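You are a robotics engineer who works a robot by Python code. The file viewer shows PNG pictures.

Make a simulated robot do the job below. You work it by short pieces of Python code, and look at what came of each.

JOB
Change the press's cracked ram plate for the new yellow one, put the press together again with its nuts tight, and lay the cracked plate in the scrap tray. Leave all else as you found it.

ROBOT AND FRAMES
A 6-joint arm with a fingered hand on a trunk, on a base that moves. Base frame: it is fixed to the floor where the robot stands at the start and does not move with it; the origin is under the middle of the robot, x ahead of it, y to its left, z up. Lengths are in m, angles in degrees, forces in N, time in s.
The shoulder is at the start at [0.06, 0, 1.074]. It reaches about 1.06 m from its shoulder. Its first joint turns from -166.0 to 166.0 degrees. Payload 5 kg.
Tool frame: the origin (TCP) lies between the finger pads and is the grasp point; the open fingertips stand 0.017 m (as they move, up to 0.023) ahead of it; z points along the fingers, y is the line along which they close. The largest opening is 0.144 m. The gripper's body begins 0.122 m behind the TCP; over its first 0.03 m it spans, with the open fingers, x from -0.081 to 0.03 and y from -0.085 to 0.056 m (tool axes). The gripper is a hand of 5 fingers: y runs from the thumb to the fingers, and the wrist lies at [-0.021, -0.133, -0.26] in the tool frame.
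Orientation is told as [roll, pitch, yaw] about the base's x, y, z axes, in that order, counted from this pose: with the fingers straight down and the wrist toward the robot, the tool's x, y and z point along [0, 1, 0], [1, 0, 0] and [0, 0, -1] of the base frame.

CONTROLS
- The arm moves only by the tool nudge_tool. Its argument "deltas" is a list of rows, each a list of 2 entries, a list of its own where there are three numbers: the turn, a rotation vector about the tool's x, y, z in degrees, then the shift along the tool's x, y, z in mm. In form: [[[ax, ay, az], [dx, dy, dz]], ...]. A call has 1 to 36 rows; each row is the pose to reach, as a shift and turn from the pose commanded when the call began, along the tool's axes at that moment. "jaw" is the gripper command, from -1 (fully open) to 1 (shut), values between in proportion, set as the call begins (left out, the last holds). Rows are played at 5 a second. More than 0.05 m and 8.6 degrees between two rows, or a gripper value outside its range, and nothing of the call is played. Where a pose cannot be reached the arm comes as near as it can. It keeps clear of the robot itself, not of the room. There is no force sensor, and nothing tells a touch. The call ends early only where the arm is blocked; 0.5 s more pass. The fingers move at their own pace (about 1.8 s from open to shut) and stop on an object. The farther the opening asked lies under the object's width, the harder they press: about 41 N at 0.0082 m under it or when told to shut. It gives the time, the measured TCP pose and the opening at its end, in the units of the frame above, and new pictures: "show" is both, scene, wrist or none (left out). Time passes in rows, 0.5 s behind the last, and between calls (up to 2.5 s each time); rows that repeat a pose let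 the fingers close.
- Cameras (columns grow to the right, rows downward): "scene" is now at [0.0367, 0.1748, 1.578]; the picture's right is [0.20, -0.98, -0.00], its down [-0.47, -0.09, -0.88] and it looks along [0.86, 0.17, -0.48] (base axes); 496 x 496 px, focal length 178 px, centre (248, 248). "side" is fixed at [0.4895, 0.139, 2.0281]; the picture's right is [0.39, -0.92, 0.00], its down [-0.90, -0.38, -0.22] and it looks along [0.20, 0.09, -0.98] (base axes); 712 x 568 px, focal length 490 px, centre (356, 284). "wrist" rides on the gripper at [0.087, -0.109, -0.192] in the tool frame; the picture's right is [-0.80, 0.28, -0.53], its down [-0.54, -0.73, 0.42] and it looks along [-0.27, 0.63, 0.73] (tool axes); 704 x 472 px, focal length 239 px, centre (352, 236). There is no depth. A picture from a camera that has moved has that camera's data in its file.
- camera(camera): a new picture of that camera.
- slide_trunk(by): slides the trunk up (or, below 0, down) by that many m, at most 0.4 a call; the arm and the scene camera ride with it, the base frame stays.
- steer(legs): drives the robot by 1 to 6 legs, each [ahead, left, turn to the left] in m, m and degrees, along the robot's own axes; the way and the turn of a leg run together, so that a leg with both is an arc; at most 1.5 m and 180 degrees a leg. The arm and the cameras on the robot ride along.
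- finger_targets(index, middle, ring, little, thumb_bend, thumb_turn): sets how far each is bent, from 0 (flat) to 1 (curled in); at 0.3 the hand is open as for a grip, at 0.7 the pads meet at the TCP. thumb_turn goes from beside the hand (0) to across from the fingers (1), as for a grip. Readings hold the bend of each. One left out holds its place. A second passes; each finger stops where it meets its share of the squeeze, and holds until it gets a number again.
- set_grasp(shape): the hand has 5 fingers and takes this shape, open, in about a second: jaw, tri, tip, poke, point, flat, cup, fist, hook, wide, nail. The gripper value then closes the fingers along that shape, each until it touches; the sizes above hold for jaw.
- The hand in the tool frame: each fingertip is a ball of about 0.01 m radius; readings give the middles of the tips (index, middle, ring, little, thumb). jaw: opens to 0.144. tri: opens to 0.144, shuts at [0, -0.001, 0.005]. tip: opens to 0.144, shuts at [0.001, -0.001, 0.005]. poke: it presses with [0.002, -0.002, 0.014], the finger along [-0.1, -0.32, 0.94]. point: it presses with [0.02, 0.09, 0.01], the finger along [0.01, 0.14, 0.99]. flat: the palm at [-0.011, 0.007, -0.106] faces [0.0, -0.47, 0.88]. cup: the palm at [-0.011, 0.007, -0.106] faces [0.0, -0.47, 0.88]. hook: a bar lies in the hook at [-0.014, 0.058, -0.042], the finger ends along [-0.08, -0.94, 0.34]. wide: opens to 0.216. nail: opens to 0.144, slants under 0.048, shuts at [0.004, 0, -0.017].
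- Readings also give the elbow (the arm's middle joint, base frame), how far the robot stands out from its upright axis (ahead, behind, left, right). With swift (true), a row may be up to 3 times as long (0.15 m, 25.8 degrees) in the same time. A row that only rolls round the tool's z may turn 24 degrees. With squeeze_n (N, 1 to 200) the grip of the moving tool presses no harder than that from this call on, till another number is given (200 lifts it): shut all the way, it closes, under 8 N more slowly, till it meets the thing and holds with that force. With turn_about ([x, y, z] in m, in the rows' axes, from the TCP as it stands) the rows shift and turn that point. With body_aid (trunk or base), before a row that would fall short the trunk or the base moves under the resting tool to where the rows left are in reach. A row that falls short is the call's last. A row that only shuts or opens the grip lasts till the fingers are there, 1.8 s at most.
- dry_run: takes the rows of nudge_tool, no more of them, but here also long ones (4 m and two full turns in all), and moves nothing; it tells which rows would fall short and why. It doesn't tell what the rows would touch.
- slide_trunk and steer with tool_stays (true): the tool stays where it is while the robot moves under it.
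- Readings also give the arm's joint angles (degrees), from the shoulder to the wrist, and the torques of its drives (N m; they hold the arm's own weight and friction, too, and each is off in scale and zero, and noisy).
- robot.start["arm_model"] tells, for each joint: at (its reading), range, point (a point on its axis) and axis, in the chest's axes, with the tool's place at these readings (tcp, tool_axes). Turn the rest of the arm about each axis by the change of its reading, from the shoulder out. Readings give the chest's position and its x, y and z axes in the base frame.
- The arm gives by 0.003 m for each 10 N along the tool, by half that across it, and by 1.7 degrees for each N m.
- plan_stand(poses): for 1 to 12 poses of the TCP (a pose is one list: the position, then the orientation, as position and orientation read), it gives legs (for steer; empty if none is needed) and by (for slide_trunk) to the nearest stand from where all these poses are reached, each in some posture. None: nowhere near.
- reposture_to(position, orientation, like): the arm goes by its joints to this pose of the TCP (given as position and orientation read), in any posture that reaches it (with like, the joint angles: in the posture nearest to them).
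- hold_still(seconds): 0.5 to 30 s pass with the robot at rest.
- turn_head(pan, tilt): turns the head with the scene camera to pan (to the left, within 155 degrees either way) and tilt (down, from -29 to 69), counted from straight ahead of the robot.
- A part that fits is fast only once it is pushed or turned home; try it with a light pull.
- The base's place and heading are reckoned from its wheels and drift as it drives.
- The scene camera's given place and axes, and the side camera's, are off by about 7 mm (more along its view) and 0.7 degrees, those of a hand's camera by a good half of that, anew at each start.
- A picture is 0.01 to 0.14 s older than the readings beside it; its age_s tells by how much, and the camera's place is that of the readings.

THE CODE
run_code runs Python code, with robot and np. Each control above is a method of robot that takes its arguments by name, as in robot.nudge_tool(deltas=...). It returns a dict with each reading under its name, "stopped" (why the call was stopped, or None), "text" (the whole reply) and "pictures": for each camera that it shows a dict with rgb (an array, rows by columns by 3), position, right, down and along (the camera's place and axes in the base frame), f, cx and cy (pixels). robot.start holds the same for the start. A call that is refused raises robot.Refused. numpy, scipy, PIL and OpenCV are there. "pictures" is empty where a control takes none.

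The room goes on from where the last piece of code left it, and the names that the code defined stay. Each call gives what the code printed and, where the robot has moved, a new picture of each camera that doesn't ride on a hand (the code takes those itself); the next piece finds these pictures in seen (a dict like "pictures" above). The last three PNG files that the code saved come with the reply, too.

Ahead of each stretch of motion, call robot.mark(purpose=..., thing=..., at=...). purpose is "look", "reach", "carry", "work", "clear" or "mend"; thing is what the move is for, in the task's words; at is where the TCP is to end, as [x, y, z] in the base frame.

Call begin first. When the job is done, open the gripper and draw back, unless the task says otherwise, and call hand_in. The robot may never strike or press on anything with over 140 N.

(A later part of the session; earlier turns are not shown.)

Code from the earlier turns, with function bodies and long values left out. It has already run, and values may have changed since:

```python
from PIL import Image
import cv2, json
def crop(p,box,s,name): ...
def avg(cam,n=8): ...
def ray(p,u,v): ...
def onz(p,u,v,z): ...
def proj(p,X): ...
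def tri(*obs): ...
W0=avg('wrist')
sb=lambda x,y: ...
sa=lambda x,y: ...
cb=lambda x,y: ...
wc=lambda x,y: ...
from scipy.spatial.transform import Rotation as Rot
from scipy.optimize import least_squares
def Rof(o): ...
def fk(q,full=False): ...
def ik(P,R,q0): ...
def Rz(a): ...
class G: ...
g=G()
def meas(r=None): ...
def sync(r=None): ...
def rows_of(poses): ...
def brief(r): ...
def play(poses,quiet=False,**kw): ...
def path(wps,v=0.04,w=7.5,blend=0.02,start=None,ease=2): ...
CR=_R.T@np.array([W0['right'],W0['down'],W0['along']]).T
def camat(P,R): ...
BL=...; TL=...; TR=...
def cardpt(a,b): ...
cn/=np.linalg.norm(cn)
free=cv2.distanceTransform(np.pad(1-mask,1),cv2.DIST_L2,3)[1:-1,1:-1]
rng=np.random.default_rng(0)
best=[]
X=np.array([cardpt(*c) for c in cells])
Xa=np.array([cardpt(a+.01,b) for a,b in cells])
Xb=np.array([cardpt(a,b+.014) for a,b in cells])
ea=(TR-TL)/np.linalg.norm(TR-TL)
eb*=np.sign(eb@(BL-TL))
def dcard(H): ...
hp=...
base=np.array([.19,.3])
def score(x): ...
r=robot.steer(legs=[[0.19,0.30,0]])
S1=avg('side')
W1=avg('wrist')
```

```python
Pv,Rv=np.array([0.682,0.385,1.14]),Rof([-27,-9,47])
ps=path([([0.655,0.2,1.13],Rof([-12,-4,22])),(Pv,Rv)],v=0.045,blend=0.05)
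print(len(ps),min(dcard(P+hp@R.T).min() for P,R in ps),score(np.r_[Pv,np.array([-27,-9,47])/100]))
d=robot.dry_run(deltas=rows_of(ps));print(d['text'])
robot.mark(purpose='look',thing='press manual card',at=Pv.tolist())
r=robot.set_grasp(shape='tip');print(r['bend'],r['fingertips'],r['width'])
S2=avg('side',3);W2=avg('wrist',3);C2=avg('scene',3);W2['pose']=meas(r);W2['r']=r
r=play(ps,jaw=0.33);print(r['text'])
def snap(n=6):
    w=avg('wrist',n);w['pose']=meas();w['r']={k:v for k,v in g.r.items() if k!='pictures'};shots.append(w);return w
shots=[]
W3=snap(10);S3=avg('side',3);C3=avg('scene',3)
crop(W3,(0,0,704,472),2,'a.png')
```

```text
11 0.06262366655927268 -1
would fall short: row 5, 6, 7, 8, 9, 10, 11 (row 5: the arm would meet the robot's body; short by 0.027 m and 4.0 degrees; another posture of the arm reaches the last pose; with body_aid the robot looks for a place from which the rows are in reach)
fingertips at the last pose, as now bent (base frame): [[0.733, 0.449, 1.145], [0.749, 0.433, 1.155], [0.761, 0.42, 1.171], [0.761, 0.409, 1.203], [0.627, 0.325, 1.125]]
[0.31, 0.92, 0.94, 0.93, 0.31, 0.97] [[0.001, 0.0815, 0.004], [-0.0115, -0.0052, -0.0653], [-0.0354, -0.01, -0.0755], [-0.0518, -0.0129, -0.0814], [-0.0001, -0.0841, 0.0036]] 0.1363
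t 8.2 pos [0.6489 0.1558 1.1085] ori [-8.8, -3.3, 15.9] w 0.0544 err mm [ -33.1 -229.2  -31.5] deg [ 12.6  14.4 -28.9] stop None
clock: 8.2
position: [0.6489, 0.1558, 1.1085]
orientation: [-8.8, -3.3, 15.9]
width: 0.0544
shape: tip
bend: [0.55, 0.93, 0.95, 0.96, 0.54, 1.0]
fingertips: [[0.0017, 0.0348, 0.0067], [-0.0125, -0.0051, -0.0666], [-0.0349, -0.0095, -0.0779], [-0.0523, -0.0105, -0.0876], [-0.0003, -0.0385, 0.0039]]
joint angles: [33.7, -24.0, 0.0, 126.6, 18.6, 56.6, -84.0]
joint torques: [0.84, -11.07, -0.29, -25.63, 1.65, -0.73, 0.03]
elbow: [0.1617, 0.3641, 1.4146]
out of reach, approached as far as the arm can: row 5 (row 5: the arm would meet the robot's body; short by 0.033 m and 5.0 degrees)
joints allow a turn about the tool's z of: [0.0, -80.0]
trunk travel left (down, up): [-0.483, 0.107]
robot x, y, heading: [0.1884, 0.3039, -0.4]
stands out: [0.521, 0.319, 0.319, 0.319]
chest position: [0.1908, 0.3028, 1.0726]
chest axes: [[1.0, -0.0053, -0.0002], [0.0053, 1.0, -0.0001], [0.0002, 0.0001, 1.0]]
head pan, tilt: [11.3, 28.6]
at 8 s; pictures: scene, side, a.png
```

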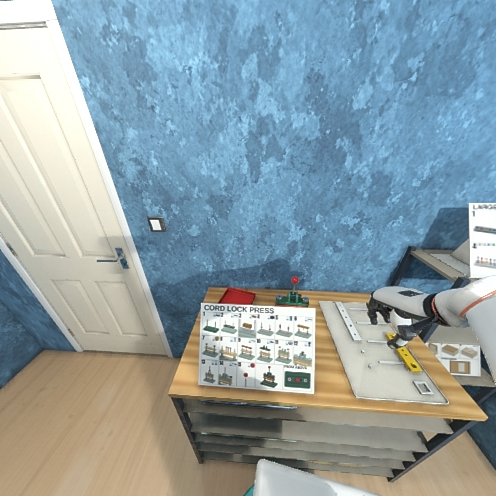

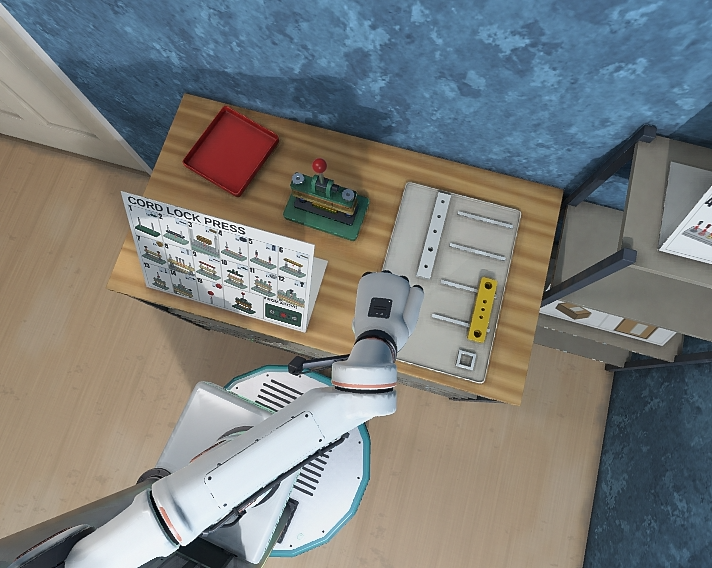

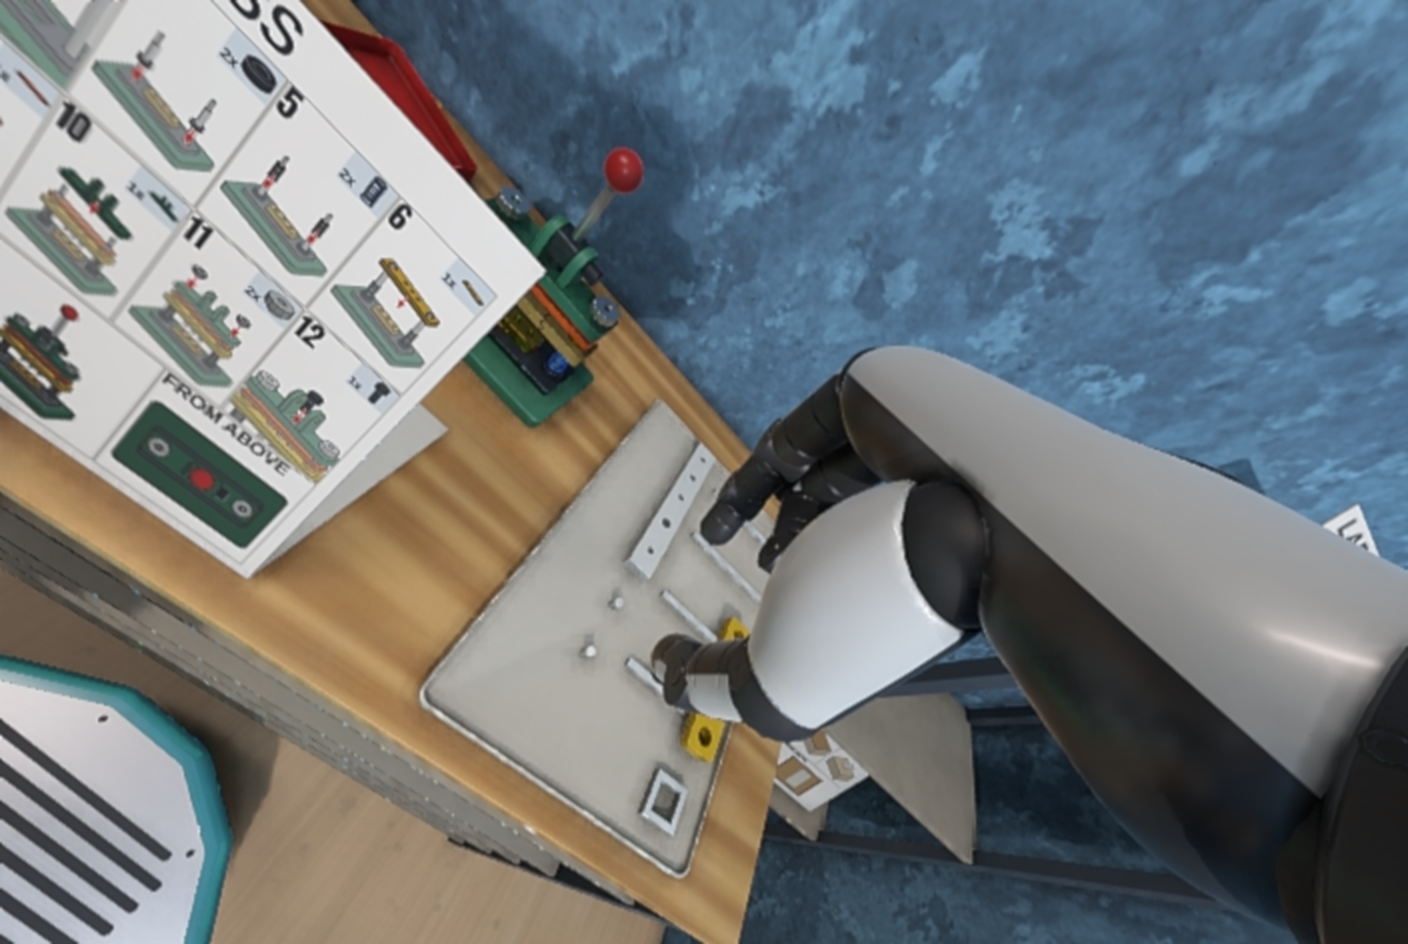

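```python
sync()
_play0=play
def feas(poses):
    step=max(1,int(np.ceil(len(poses)/36)));pp=poses[::-1][::step][::-1]
    d=robot.dry_run(deltas=rows_of(pp));return ('would fall short' not in d['text']),d['text']
def play(poses,quiet=False,check=True,**kw):
    if check:
        ok,t=feas(poses)
        if not ok: print(t);raise RuntimeError('dry run short')
    r=_play0(poses,quiet=quiet,**kw)
    if 'out of reach' in r['text']: print(r['text']);sync();raise RuntimeError('short')
    return r
def rect(p,O,ex,ey,w,h,s,name=None):
    xs,ys=np.meshgrid(np.arange(int(w*s))/s,np.arange(int(h*s))/s)
    uv=proj(p,O+xs[...,None]*ex+ys[...,None]*ey).astype(np.float32)
    im=cv2.remap(p['rgb'],uv[...,0],uv[...,1],cv2.INTER_CUBIC)
    if name: Image.fromarray(im).save(name)
    return im
rect(W3,TL+ea*.15,ea,eb,.29,.31,4000,'a.png')
print(robot.dry_run(deltas=[[[0,0,0],[0,0,1]]]))
# hand mask for tip shape
mask=np.zeros((472,704),np.uint8)
cv2.fillPoly(mask,[np.array([(323,325),(372,310),(348,262),(430,170),(480,175),(704,285),(704,472),(590,472),(490,325),(400,372),(335,355)])],1)
free=cv2.distanceTransform(np.pad(1-mask,1),cv2.DIST_L2,3)[1:-1,1:-1]
cells=[(a,b) for a in(.03,.18,.35,.5) for b in(.4,.68,.95)]
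X=np.array([cardpt(*c) for c in cells]);Xa=np.array([cardpt(a+.01,b) for a,b in cells]);Xb=np.array([cardpt(a,b+.014) for a,b in cells])
hp=np.array([[0,-.05,.016],[0,0,.016],[0,.05,.016],[-.07,.06,-.05],[.034,.08,-.05],[-.08,.06,-.12],[.087,-.109,-.192],[-.021,-.133,-.26]])
def ikb(P,R,q0=None):
    cp=np.array(g.r['chest position']);A=np.array(g.r['chest axes']).T
    return ik(A.T@(np.array(P)-cp),A.T@R,q0 if q0 is not None else g.r['joint angles'])
def score2(x):
    P=x[:3];R=Rof(x[3:]*100);wp=P+R@np.array([-.021,-.133,-.26])
    return score(x)-max(0,.37-np.linalg.norm(wp[:2]-[.25,.303]))*30
for k in range(6):
    x=np.r_[.74,.33,1.16,-.2,-.1,.55]+rng.normal(size=6)*.01;s=score2(x)
    for it in range(4000):
        y=x+rng.normal(size=6)*np.array([.01]*3+[.03]*3)*rng.choice([.2,1,3]);t=score2(y)
        if t>s:x,s=y,t
    q,e=ikb(x[:3],Rof(x[3:]*100))
    print(round(s,2),x[:3],(x[3:]*100).round(),q.round(),round(e,1),feas(path([(x[:3],Rof(x[3:]*100))]))[0])
```

```text
{'stopped': None, 'text': 'every row is in reach\nfingertips at the last pose, as now bent (base frame): [[0.68, 0.164, 1.106], [0.642, 0.151, 1.176], [0.642, 0.128, 1.192], [0.645, 0.114, 1.203], [0.613, 0.144, 1.103]]', 'every row is in reach': '', 'fingertips at the last pose, as now bent (base frame)': [[0.68, 0.164, 1.106], [0.642, 0.151, 1.176], [0.642, 0.128, 1.192], [0.645, 0.114, 1.203], [0.613, 0.144, 1.103]], 'pictures': {}}
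0.79 [0.7662 0.4001 1.1617] [-25.   2.  54.] [ -8. -13.   0. 111.   3.  49. -76.] 0.0 True
0.65 [0.748  0.2607 1.1238] [-18. -14.  53.] [  25.  -11.    0.  119.   40.   65. -127.] 0.0 True
0.71 [0.7672 0.3285 1.1428] [-20.  -7.  54.] [  10.  -12.    0.  115.   28.   55. -106.] 0.0 True
0.72 [0.7669 0.3294 1.1376] [-20.  -8.  54.] [  10.  -12.    0.  116.   30.   55. -108.] 0.0 True
0.74 [0.768  0.3537 1.1426] [-21.  -4.  54.] [  4. -13.   0. 114.  22.  52. -96.] 0.0 True
0.77 [0.7516 0.387  1.1415] [-20.   3.  47.] [ -7. -13.   0. 112.  -2.  51. -66.] 0.0 True
at 8 s; pictures: scene, side, a.png
```

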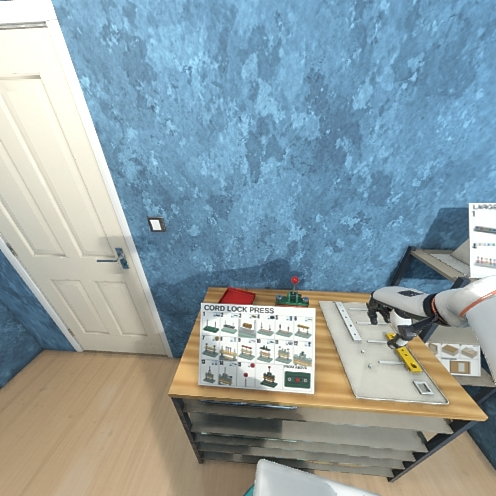

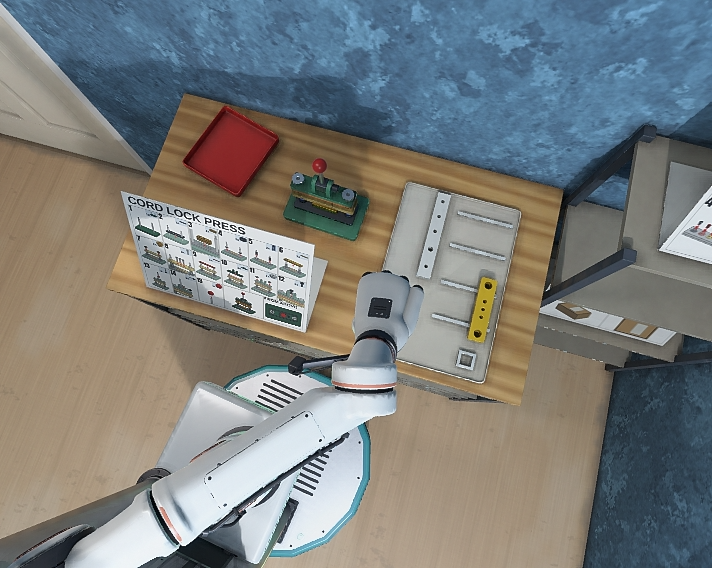

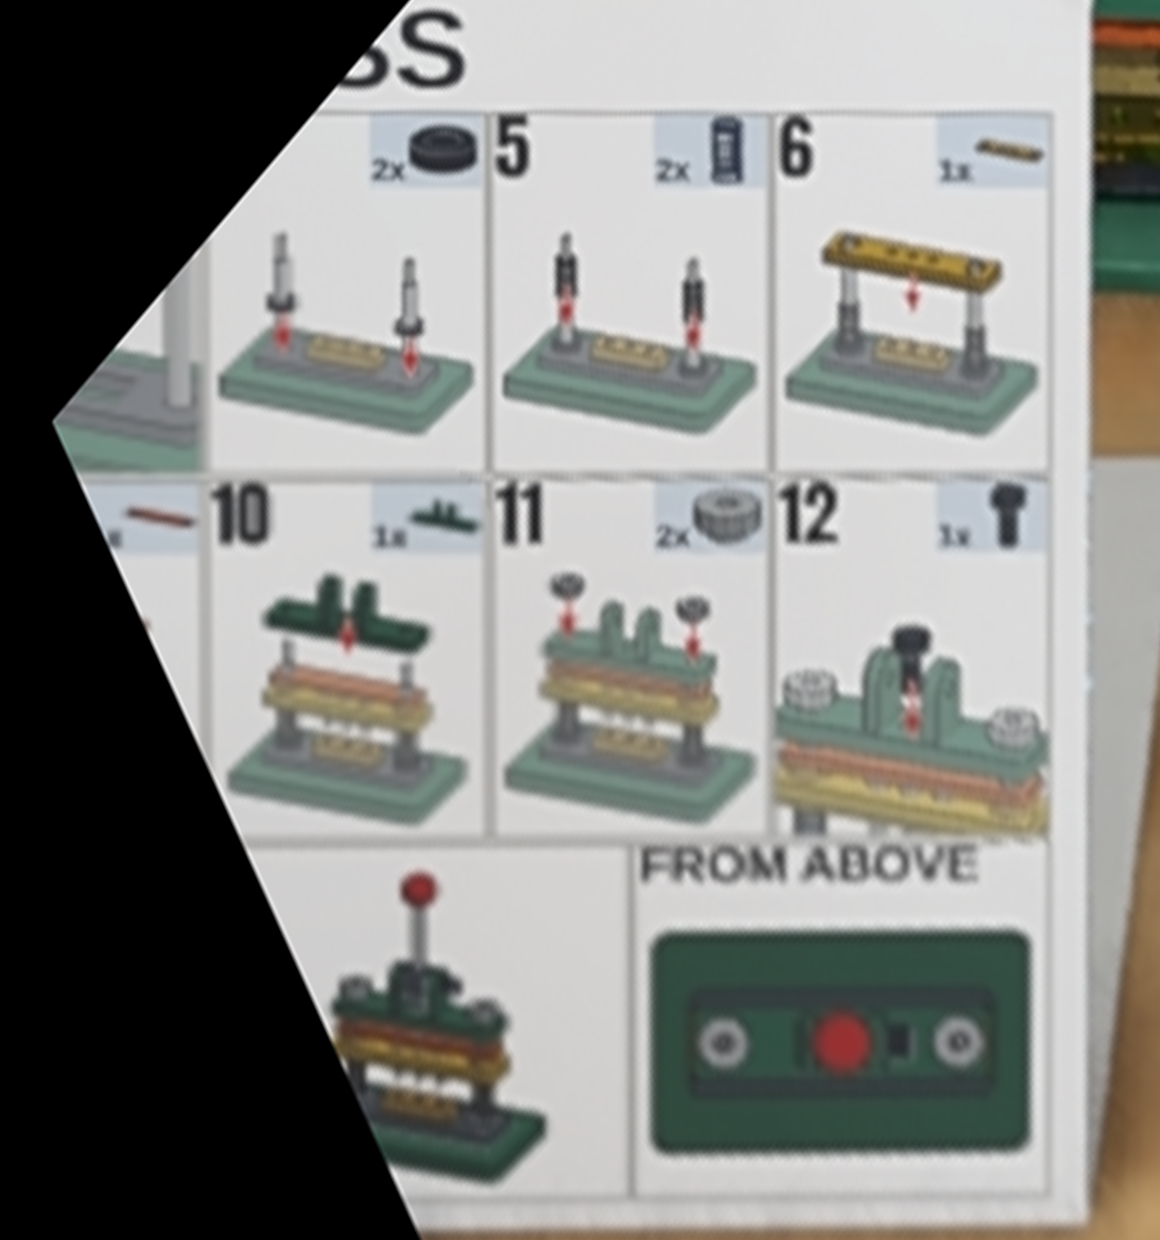

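```python
Pv,Rv=np.array([0.755,0.387,1.145]),Rof([-20,3,47])
ps=path([([0.71,0.27,1.15],Rof([-14,0,32])),(Pv,Rv)],v=0.045,blend=0.05)
print(len(ps),min(dcard(P+hp@R.T).min() for P,R in ps))
robot.mark(purpose='look',thing='press manual card',at=Pv.tolist())
r=play(ps)
W4=snap(12);S4=avg('side',3);C4=avg('scene',3)
crop(W4,(0,0,704,472),2,'a.png')
rect(W4,TL-ea*.02+eb*.03,ea,eb,.30,.28,4000,'b.png');
```

```text
8 0.057869001428810254
t 11.1 pos [0.7577 0.3886 1.1474] ori [-19.7, 2.7, 46.8] w 0.0449 err mm [2.7 1.6 2.4] deg [ 0.4  0.  -0.2] stop None
at 11 s; pictures: scene, side, a.png, b.png
```

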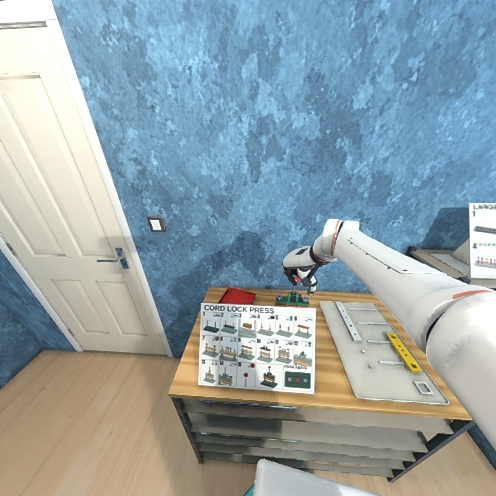

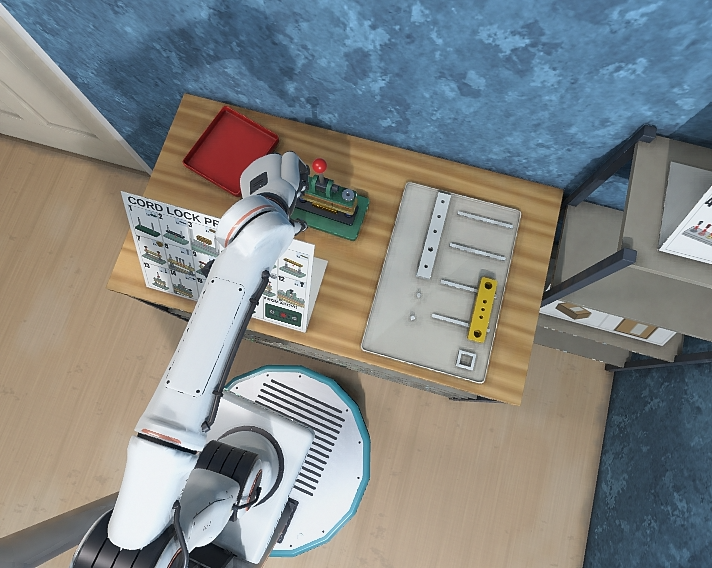

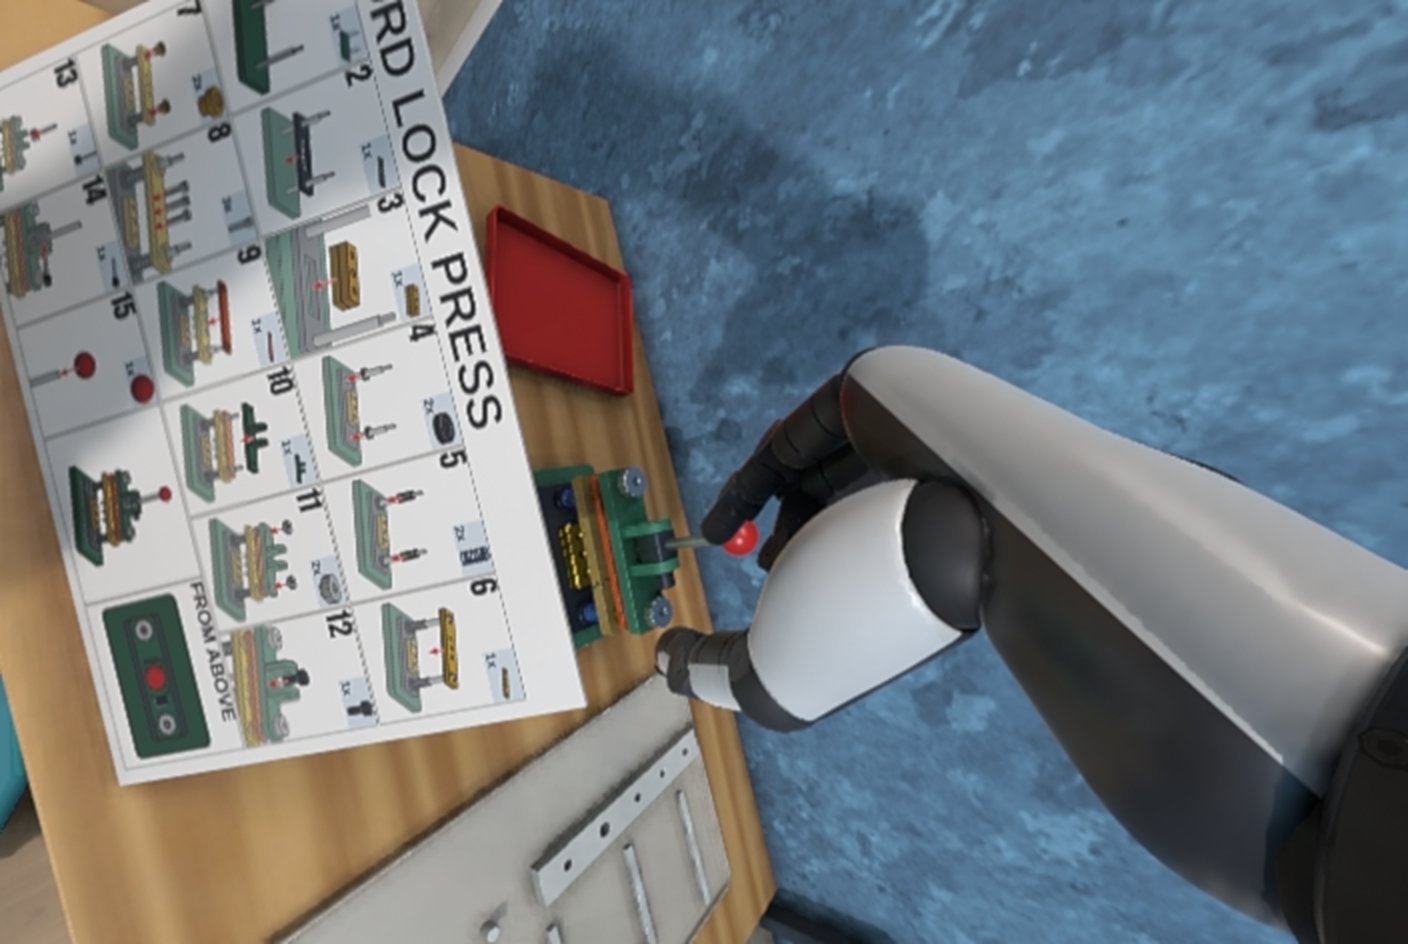

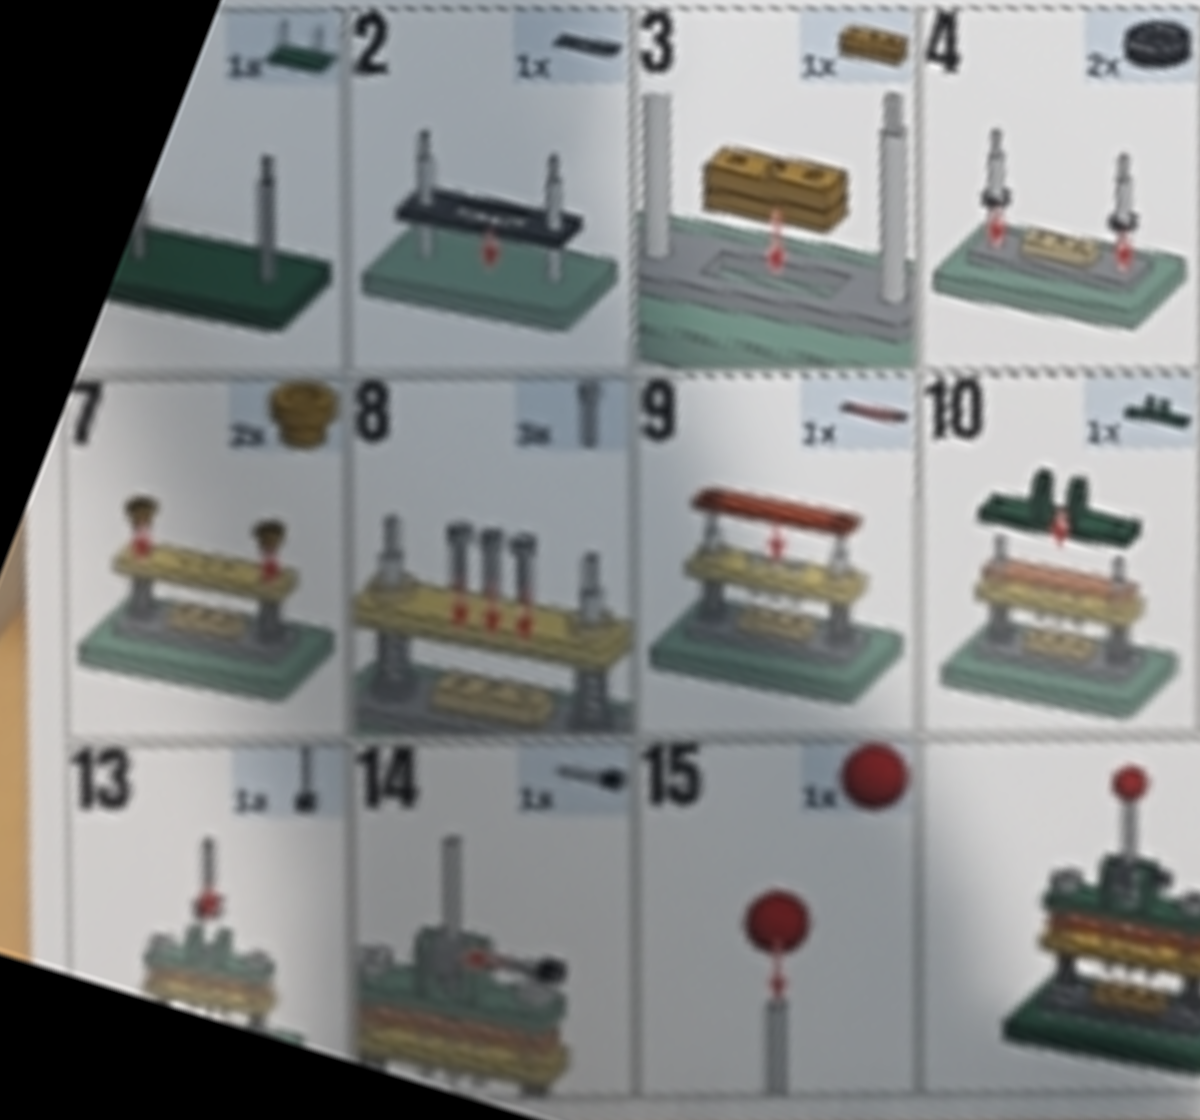

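```python
sync()
for w in (W1,W2,W3,W4):
    P,R=w['pose'];M=np.array([w['right'],w['down'],w['along']]).T
    print(R.T@(w['position']-P),np.degrees(Rot.from_matrix(R.T@M@CR.T).as_rotvec()).round(2))
def handcaps(tips):
    t=np.array(tips);C=[]
    mcp=np.array([[0.012,0.040,-0.100],[-0.014,0.040,-0.098],[-0.038,0.036,-0.101],[-0.060,0.027,-0.108]])
    for i in range(4):
        d=t[i]-mcp[i];L=np.linalg.norm(d);h=np.sqrt(max(0.,.058**2-(L/2)**2));n=np.cross(d/L,[1,0,0]);n/=np.linalg.norm(n)
        a=mcp[i]+d*.33+n*h*.8 if L>.085 else mcp[i]+np.array([0,0.002,.052]); b=mcp[i]+d*.7+n*h*.7 if L>.085 else a+np.array([0,-.03,.003])
        C+= [(mcp[i],a,.012),(a,b,.011),(b,t[i],.010)]
    for x,dz in((0.010,0),(-0.015,0),(-0.04,0),(-0.062,-.008)):
        C.append((np.array([x,0.032+dz,-0.108+dz]),np.array([-.021+(x+.021)*.55,-0.055,-0.165]),.02))
    cm=np.array([0.006,-0.045,-0.125]);mp=np.array([0.005,-0.055,-0.07]);ip=t[4]+np.array([0,-.012,-.03])
    C+=[(cm,mp,.022),(mp,ip,.013),(ip,t[4],.011)]
    C+=[(np.array([-.021,-.06,-.165]),np.array([-.021,-.091,-.204]),.035),(np.array([-.021,-.105,-.223]),np.array([-.021,-.133,-.26]),.05)]
    C+=[(np.array([.095,-.115,-.2]),np.array([.01,-.091,-.2]),.018)]
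    return C
def drawcaps(p,pose,C,box,s):
    im=np.array(crop(p,box,s,'t.png'));P,R=pose
    for a,b,r_ in C:
        for f in np.linspace(0,1,4):
            X=P+R@(a*(1-f)+b*f);z=(X-p['position'])@p['along']
            if z<.05: continue
            uv=(proj(p,X)+.5-box[:2])*s
            cv2.circle(im,tuple(uv.astype(int)),int(r_*p['f']/z*s),(255,0,0),1,cv2.LINE_AA)
    return im
ims=[drawcaps(S3,W3['pose'],handcaps(W3['r']['fingertips']),(285,260,435,410),4),drawcaps(S4,W4['pose'],handcaps(W4['r']['fingertips']),(200,130,350,280),4),
 drawcaps(C3,W3['pose'],handcaps(W3['r']['fingertips']),(360,270,460,370),6),drawcaps(C2,W2['pose'],handcaps(W2['r']['fingertips']),(390,300,490,400),6)]
Image.fromarray(np.vstack([np.hstack(ims[:2]),np.hstack(ims[2:])])).save('a.png')
Image.fromarray(drawcaps(W4,W4['pose'],handcaps(W4['r']['fingertips'])[:19],(300,150,560,400),4)).save('b.png')
import os;os.remove('t.png')
```

```text
[ 0.0882 -0.1098 -0.1925] [-0.06 -0.03 -0.01]
[ 0.0878 -0.1101 -0.1923] [-0.17  0.08 -0.02]
[ 0.0889 -0.1099 -0.1932] [-0.04  0.02 -0.06]
[ 0.0871 -0.1095 -0.1913] [-0.05  0.07  0.11]
at 11 s; pictures: a.png, b.png
```

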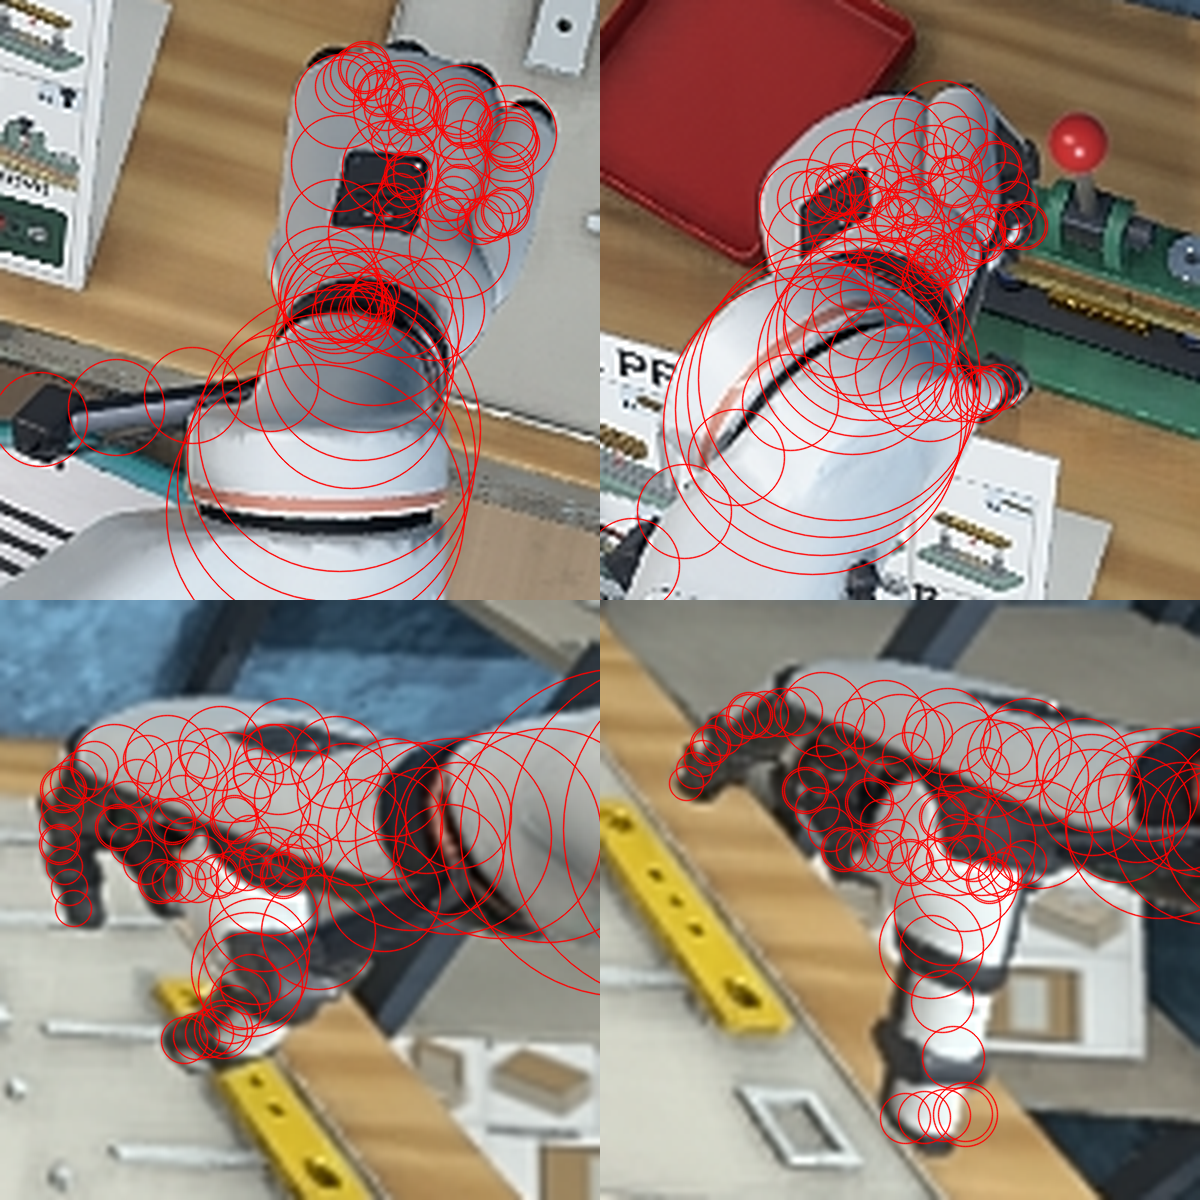

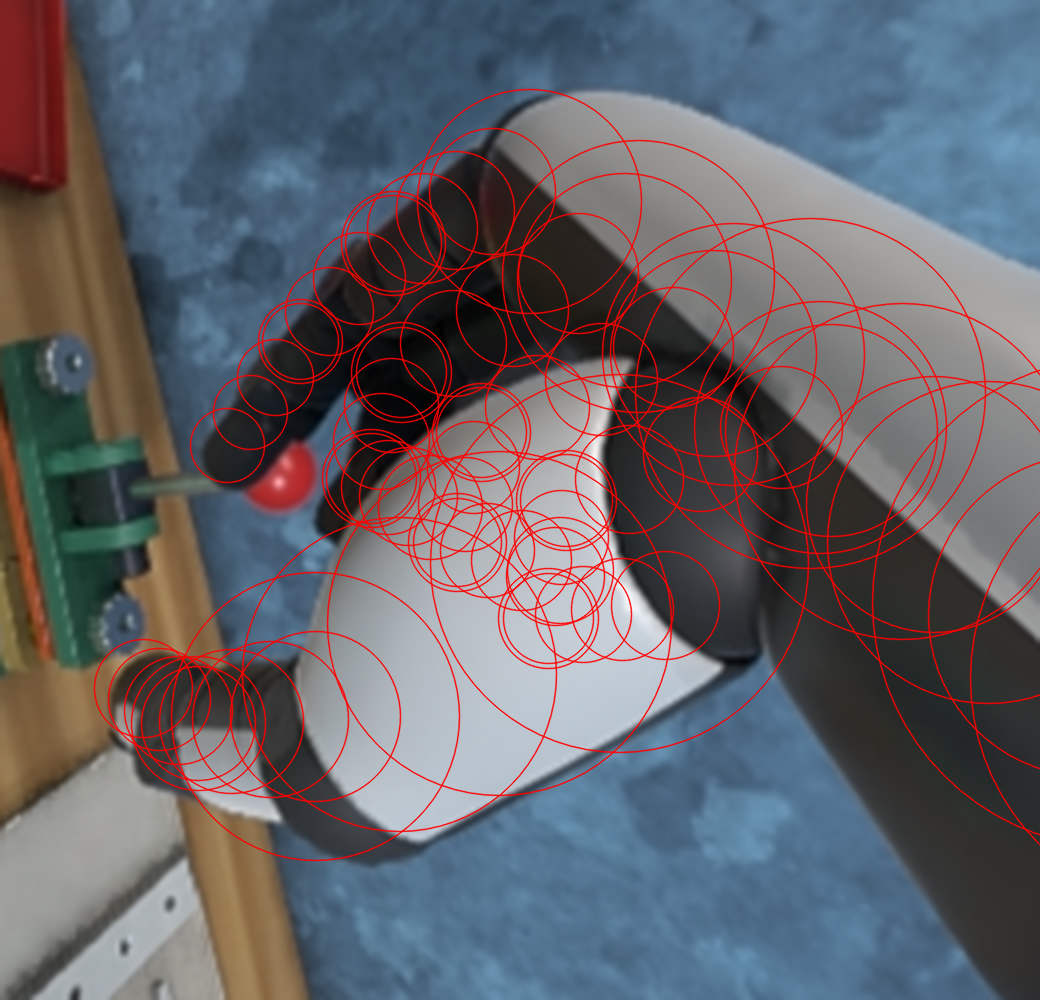

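```python
hm=np.zeros((472,704),np.uint8)
cv2.fillPoly(hm,[np.array([(290,400),(310,315),(345,262),(355,220),(425,162),(480,168),(704,275),(704,472),(520,472),(490,345),(400,385),(315,415)])],255)
sift=cv2.SIFT_create(nfeatures=6000,contrastThreshold=0.01)
def feats(w):
    if 'kp' not in w:
        gi=cv2.cvtColor(w['rgb'],cv2.COLOR_RGB2GRAY);k,d=sift.detectAndCompute(gi,255-hm)
        d=np.sqrt(d/(d.sum(1,keepdims=True)+1e-9))
        w['kp']=np.array([x.pt for x in k])-0.25;w['de']=d.astype(np.float32)
    return w['kp'],w['de']
def rays(p,uv):
    d=p['along']+np.outer((uv[:,0]-p['cx'])/p['f'],p['right'])+np.outer((uv[:,1]-p['cy'])/p['f'],p['down']);return d/np.linalg.norm(d,axis=1)[:,None]
def match(a,b,th=0.02):
    ka,da=feats(a);kb,db=feats(b)
    m=cv2.BFMatcher().knnMatch(da,db,k=2);m=[(x.queryIdx,x.trainIdx) for x,y in m if x.distance<.75*y.distance]
    if not m: return np.zeros((0,2)),np.zeros((0,2))
    m=np.array(m);ua,ub=ka[m[:,0]],kb[m[:,1]]
    ra,rb=rays(a,ua),rays(b,ub);t=b['position']-a['position'];n=np.cross(t,ra);n/=np.linalg.norm(n,axis=1)[:,None]
    ok=np.abs((n*rb).sum(1))<th
    return ua[ok],ub[ok]
for a,b,n in((W0,W1,'01'),(W1,W3,'13'),(W1,W4,'14'),(W3,W4,'34'),(W0,W3,'03')):
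    ua,ub=match(a,b);print(n,len(ua))
crop(W4,(255,220,385,335),9,'a.png');crop(W3,(220,65,335,220),7,'b.png')
```

```text
01 162
13 247
14 79
34 256
03 6
at 11 s; pictures: a.png, b.png
```

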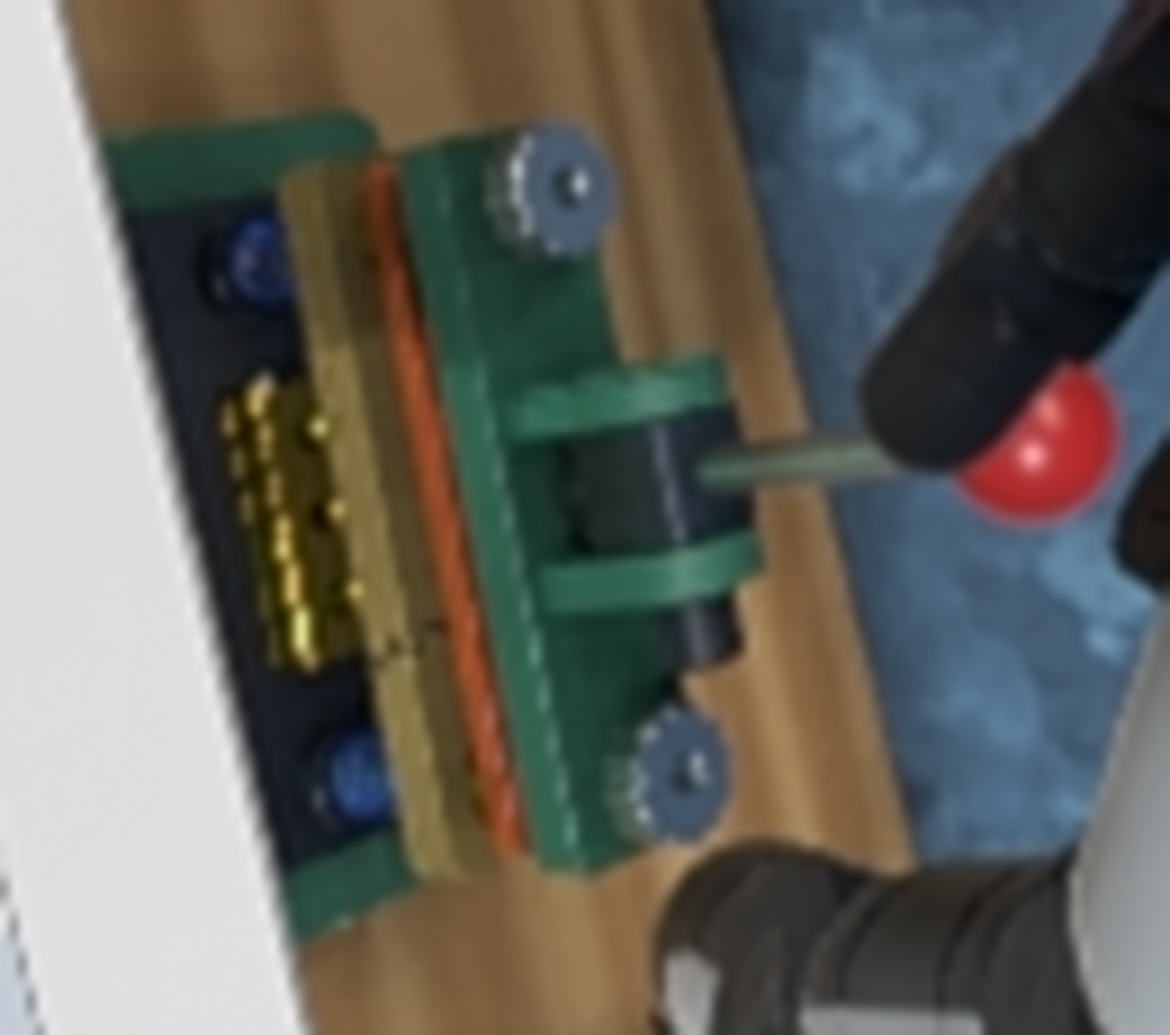

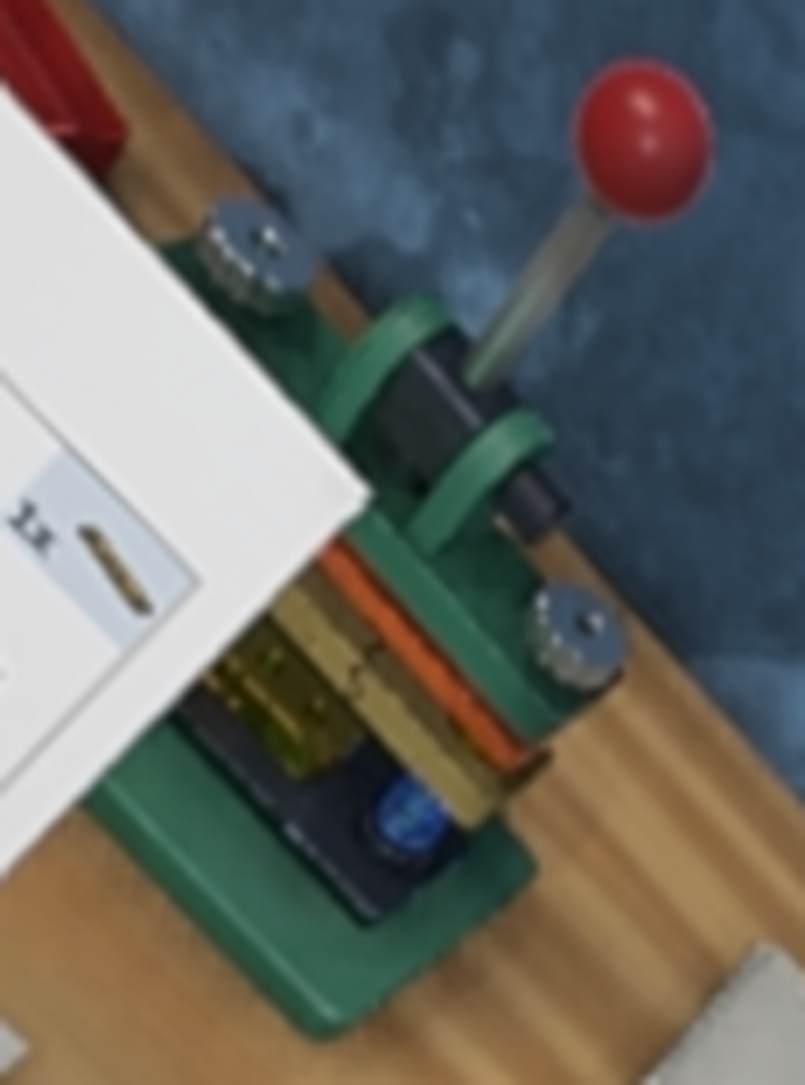

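```python
MC={}
def camM(w): return np.array([w['right'],w['down'],w['along']]).T
def corr(w,e,n=np.zeros(6),k=(0,0)):
    M=camM(w);M2=M@Rot.from_rotvec(np.radians(e[3:]+n[3:])).as_matrix()
    c=dict(w);c.update(position=w['position']+M@(e[:3]+n[:3])/1000,right=M2[:,0],down=M2[:,1],along=M2[:,2],f=w['f']*(1+k[0]));return c
def epi(a,b,ua,ub):
    ra,rb=rays(a,ua),rays(b,ub);t=b['position']-a['position'];t=t/np.linalg.norm(t)
    na=np.cross(t,ra);nb=np.cross(t,rb)
    return (na*rb).sum(1)/np.sqrt((na**2).sum(1)+(nb**2).sum(1))*260
def und(u,k1):
    d=(u-[352,236])/238.7;return u+d*238.7*k1*(d**2).sum(1,keepdims=True)
def BA(ws,sig=(0.5,0.05),usek=True,minb=0.03):
    prs=[]
    for i in range(len(ws)):
        for j in range(i):
            if np.linalg.norm(ws[i]['position']-ws[j]['position'])<minb: continue
            key=(id(ws[i]),id(ws[j]))
            if key not in MC: MC[key]=match(ws[i],ws[j])
            if len(MC[key][0])>=12: prs.append((i,j)+tuple(x[:250] if len(x)<250 else x[np.linspace(0,len(x)-1,250).astype(int)] for x in MC[key]))
    n=len(ws)
    def f(x):
        k=x[6:8]*usek
        cs=[corr(w,x[:6],x[8+6*i:14+6*i],k) for i,w in enumerate(ws)]
        r=np.concatenate([epi(cs[i],cs[j],und(ua,k[1]),und(ub,k[1])) for i,j,ua,ub in prs])/0.3
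        r=np.sign(r)*np.sqrt(2*np.log1p(r*r/2))
        return np.r_[r,x[:3]/3.5,x[3:6]/.35,x[6:8]/.02,(x[8:].reshape(-1,6)/np.repeat(sig,3)).ravel()]
    s=least_squares(f,np.zeros(8+6*n));cov=np.linalg.inv(s.jac.T@s.jac)
    print('pairs',len(prs),'e',s.x[:8],'sd',np.sqrt(np.diag(cov))[:8],'med',np.median(np.abs(s.fun[:-8-6*n]))*.3)
    return s.x
x=BA([W1,W3,W4]);print(x[8:].reshape(-1,6))
x=BA([W1,W3,W4],usek=False);print(x[8:].reshape(-1,6))
E=x[:6];c1,c3,c4=[corr(w,E,x[8+6*i:14+6*i]) for i,w in enumerate([W1,W3,W4])]
p1=lambda a,b:(c1,80+a/6-.5,b/6-.5);p4=lambda a,b:(c4,255+a/9-.5,220+b/9-.5);p3=lambda a,b:(c3,220+a/7-.5,65+b/7-.5)
for k,o in {'nutR':[p1(830,402),p4(684,770),p3(586,623)],'nutL':[p1(303,20),p4(567,185),p3(263,240)],'ball':[p4(1035,437),p3(643,140)],
 'headFR top':[p1(838,522),p4(578,865)],'headFL top':[p1(190,60),p4(450,145)],'baseFRtop':[p1(785,938),p3(325,1020)],'rodfoot':[p1(585,120),p4(705,468),p3(480,378)],'pin end':[p1(745,283),p4(712,660),p3(545,530)]}.items(): print(k,*tri(*o))
```

```text
pairs 3 e [-1.5255 -1.6507 -1.1038 -0.2256  0.2578  0.1087  0.0015 -0.0011] sd [2.9595 1.8528 3.089  0.1479 0.1553 0.2485 0.0046 0.0011] med 0.076941938553539
[[-0.0569 -0.2197  0.1793  0.0015 -0.0221 -0.0238]
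 [-0.1481  0.284   0.1311 -0.0084  0.0646  0.0162]
 [ 0.1739 -0.098  -0.333   0.0023 -0.0373  0.0098]]
pairs 3 e [-1.6332 -1.842  -1.2242 -0.2018  0.36    0.0937  0.     -0.    ] sd [2.8759 1.841  3.0346 0.1455 0.1198 0.2465 0.02   0.02  ] med 0.07325835305469613
[[-0.002  -0.2134  0.1372 -0.0055 -0.0213 -0.0094]
 [-0.2157  0.2661  0.1814 -0.0181  0.066   0.0222]
 [ 0.1844 -0.0903 -0.3437  0.0194 -0.0374 -0.0109]]
nutR [0.8966 0.3357 0.9711] [array([0.1, 0. ]), array([0.2, 0.1]), array([-0.3,  0. ])]
nutL [0.8875 0.4597 0.9719] [array([-0.4,  0.1]), array([ 0.2, -0. ]), array([0.1, 0.1])]
ball [0.8889 0.3961 1.0785] [array([-0.3, -0.1]), array([ 0.3, -0.1])]
headFR top [0.8798 0.3206 0.9537] [array([-0.3,  0.2]), array([0.3, 0. ])]
headFL top [0.8696 0.4714 0.9575] [array([-0.1,  0. ]), array([0., 0.])]
baseFRtop [0.8472 0.3007 0.8303] [array([-0.5,  0.7]), array([ 0.6, -0.4])]
rodfoot [0.8925 0.3971 0.9955] [array([ 0. , -0.1]), array([0.7, 0.1]), array([-0.7,  0.3])]
pin end [0.8943 0.3588 0.9845] [array([-0.3,  0.6]), array([-0.5, -0. ]), array([ 0.9, -0.5])]
at 11 s; pictures: none, as the robot has not moved
```

```python
print(W4['r']['fingertips'],W4['r']['bend'],W4['r']['width'])
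PC=np.array([0.8920,0.3977,0.]);PY=4.2
def pw(x,y,z): return PC+Rz(PY)@np.array([x,y,z])
TL,TR=None,None
cardTR,_=tri((c3,271.5,135),(c4,292.5,353));cardBR,_=tri((c3,124,287.5),(c4,61,392),(c1,53,270));print(cardTR,cardBR)
TR=cardTR;TL=TR+Rz(7.3)@np.array([0,.425,0]);ea=(TR-TL)/.425;eb=cardBR-cardTR;eb-=ea*(eb@ea);eb/=np.linalg.norm(eb)
def sph(C,n=6):
    return np.array([np.r_[a*(1-f)+b*f,r_] for a,b,r_ in C for f in np.linspace(0,1,n)])
def tipsfor(h): return [[0.0015,h-.001,.0065],[-0.0125,-0.005,-0.0666],[-0.035,-0.0095,-0.078],[-0.052,-0.0105,-0.088],[0,-h-.001,.004]]
def dbox(Q,c,h):
    d=np.abs(Q-c)-h;return np.linalg.norm(np.maximum(d,0),axis=1)+np.minimum(d.max(1),0)
def clear(P,R,S,detail=False):
    H=P+S[:,:3]@R.T;Q=(H-PC)@Rz(PY);r_=S[:,3]
    D={'ball':np.linalg.norm(Q-[-.002,0,1.078],axis=1)-.0155,
       'rod':dbox(Q,[0,0,1.03],[.003,.003,.04])-.001,
       'cheek':dbox(Q,[0,0,.975],[.014,.0215,.023]),
       'pin':dbox(Q,[0,-.03,.9845],[.002,.003,.002])-.005,
       'card':dcard(H)-.012,'table':H[:,2]-.84}
    D={k:(v-r_) for k,v in D.items()}
    k=min(D,key=lambda k:D[k].min())
    return (D[k].min(),k,D[k].argmin()//6) if detail else D[k].min()
SP=np.r_[sph(handcaps(tipsfor(.031))),sph(handcaps(tipsfor(.022)))]
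def gripR(yaw,lean,pitch=0):
    return Rof([0,0,PY+yaw])@Rot.from_euler('x',pitch,degrees=True).as_matrix()@Rot.from_euler('y',lean,degrees=True).as_matrix()
GP=np.array([0.0007,-.001,.005])
for name,ny in(('R',-.062),('L',.062)):
    for lean in (-45,-35,-25,-15,0,15,25):
      for pitch in(-12,0,12):
        s=''
        for yaw in range(-150,131,10):
            R=gripR(yaw,lean,pitch);P=pw(0,ny,.968)-R@GP
            d,k,i=clear(P,R,SP,True)
            s+=('#' if d>.008 else '+' if d>.003 else k[0] if k!='cheek' else 'k')
            if yaw in(-10,0): s+=' '
        print(name,'%4d %4d'%(lean,pitch),s)
```

```text
[[0.0, 0.0334, 0.0057], [-0.0125, -0.0051, -0.0666], [-0.0349, -0.0102, -0.0785], [-0.0523, -0.0105, -0.0876], [0.0003, -0.0357, 0.0051]] [0.56, 0.93, 0.95, 0.96, 0.57, 1.0] 0.0449
[0.7234 0.3321 1.0869] [0.5759 0.3141 0.8266]
R  -45  -12 ##++kkkkkkkkbbb b ccccckpkpppp+
R  -45    0 ##+kkkkkkkkkkbb b bbbbbkkkkkk++
R  -45   12 #++pppppppkrrrb b bbccbkkkkkk++
R  -35  -12 ##++kkkkkkkbbbb b bcccrkpppppp+
R  -35    0 ##+ppkkkpkrrbbb b bbbbbkkkkkk++
R  -35   12 #++ppppppprrrbb b bbbbbbbbbbrr+
R  -25  -12 ##+kkkkkkkkbbbb b bbbrrkpppppp+
R  -25    0 ##+pppkpprrbbbb b bbbbbbkkkkkbb
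R  -25   12 #++pppppprrbbbb b bbbbbbbbbbbbr
R  -15  -12 rbbbkkkkkbbbbbb b bbbbkkpppppp+
R  -15    0 #++ppkpprbbbbbb b bbbbbbkkkkbbb
R  -15   12 #+pppppppbbbbbb b bbbbbbbbbbbbb
R    0  -12 bbbkkkbbbbb#### # ###+pkpppppp+
R    0    0 b+pkkbbbbbb+### # ###+bkkkkkbbb
R    0   12 #+ppppppppp+### # ###+bbbbbbbbb
R   15  -12 bbbbbkkkkk+#+## # ###+pppppppkp
R   15    0 bbbbbbkkpp+#### # ####+pkkpkkbb
R   15   12 bbbbpppppp++### # ####+kkkkbbbb
R   25  -12 bbbkkkkkcccc+## # ###++ppppppkr
R   25    0 bbbrrkkkpp+#### # ####+pkkkkkbb
R   25   12 bbbbpppppp++### # ####+kkkkkkbb
L  -45  -12 brkkkkkkk++#### c ccccccccckkkk
L  -45    0 bbkkkkkkk++#### # #cccccccckkkk
L  -45   12 bbbkkkkkk++#### # #ccccccccckkk
L  -35  -12 rrrkkkkkk++#### + ccccccccckkkk
L  -35    0 bbbkkkkkk++#### # #cccccccckkkr
L  -35   12 bbbbkbbbrr+#### # ##cccckkkckkr
L  -25  -12 brrkkkkkk+##### # cccccccckkkkk
L  -25    0 bbbrkkkkkbb++## # #+cc+kkkkkkrb
L  -25   12 bbbbbbbbbrrr+## # ####++kkkkkrr
L  -15  -12 bbkkkkkkk+#+bbb b cccbbkkkkkbbb
L  -15    0 bbbrkkkkbbbbbbr + +###+kkkkkrbb
L  -15   12 bbbbbbbbbbbrrrr + ####++kkkkbbb
L    0  -12 ##kkkkkkkkbbbbb b bbrbbkkbbbbbk
L    0    0 +bbkkkkkbbbbbbb r rb+#kkkbbbbbb
L    0   12 #+bbbbbbbbbbbbr r +###+kkkbbbb+
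L   15  -12 ##+kkkkkkkbbbbb b bbbbbbbkkkkk+
L   15    0 ##+kkkkkkbbbbbb b bbbbbbbrkkkk+
L   15   12 ##+kkkkbbbbbbbb b bbbbbbbkkkk+#
L   25  -12 ##+kkkkkkcccbbb b bbbbbkkkkkk++
L   25    0 ##+kkkkkkbbbbbb b bbbbbrrkkkk++
L   25   12 ##+kkkkkkbbbbbb k bbbbbrkkkkk+#
at 11 s; pictures: none, as the robot has not moved
```

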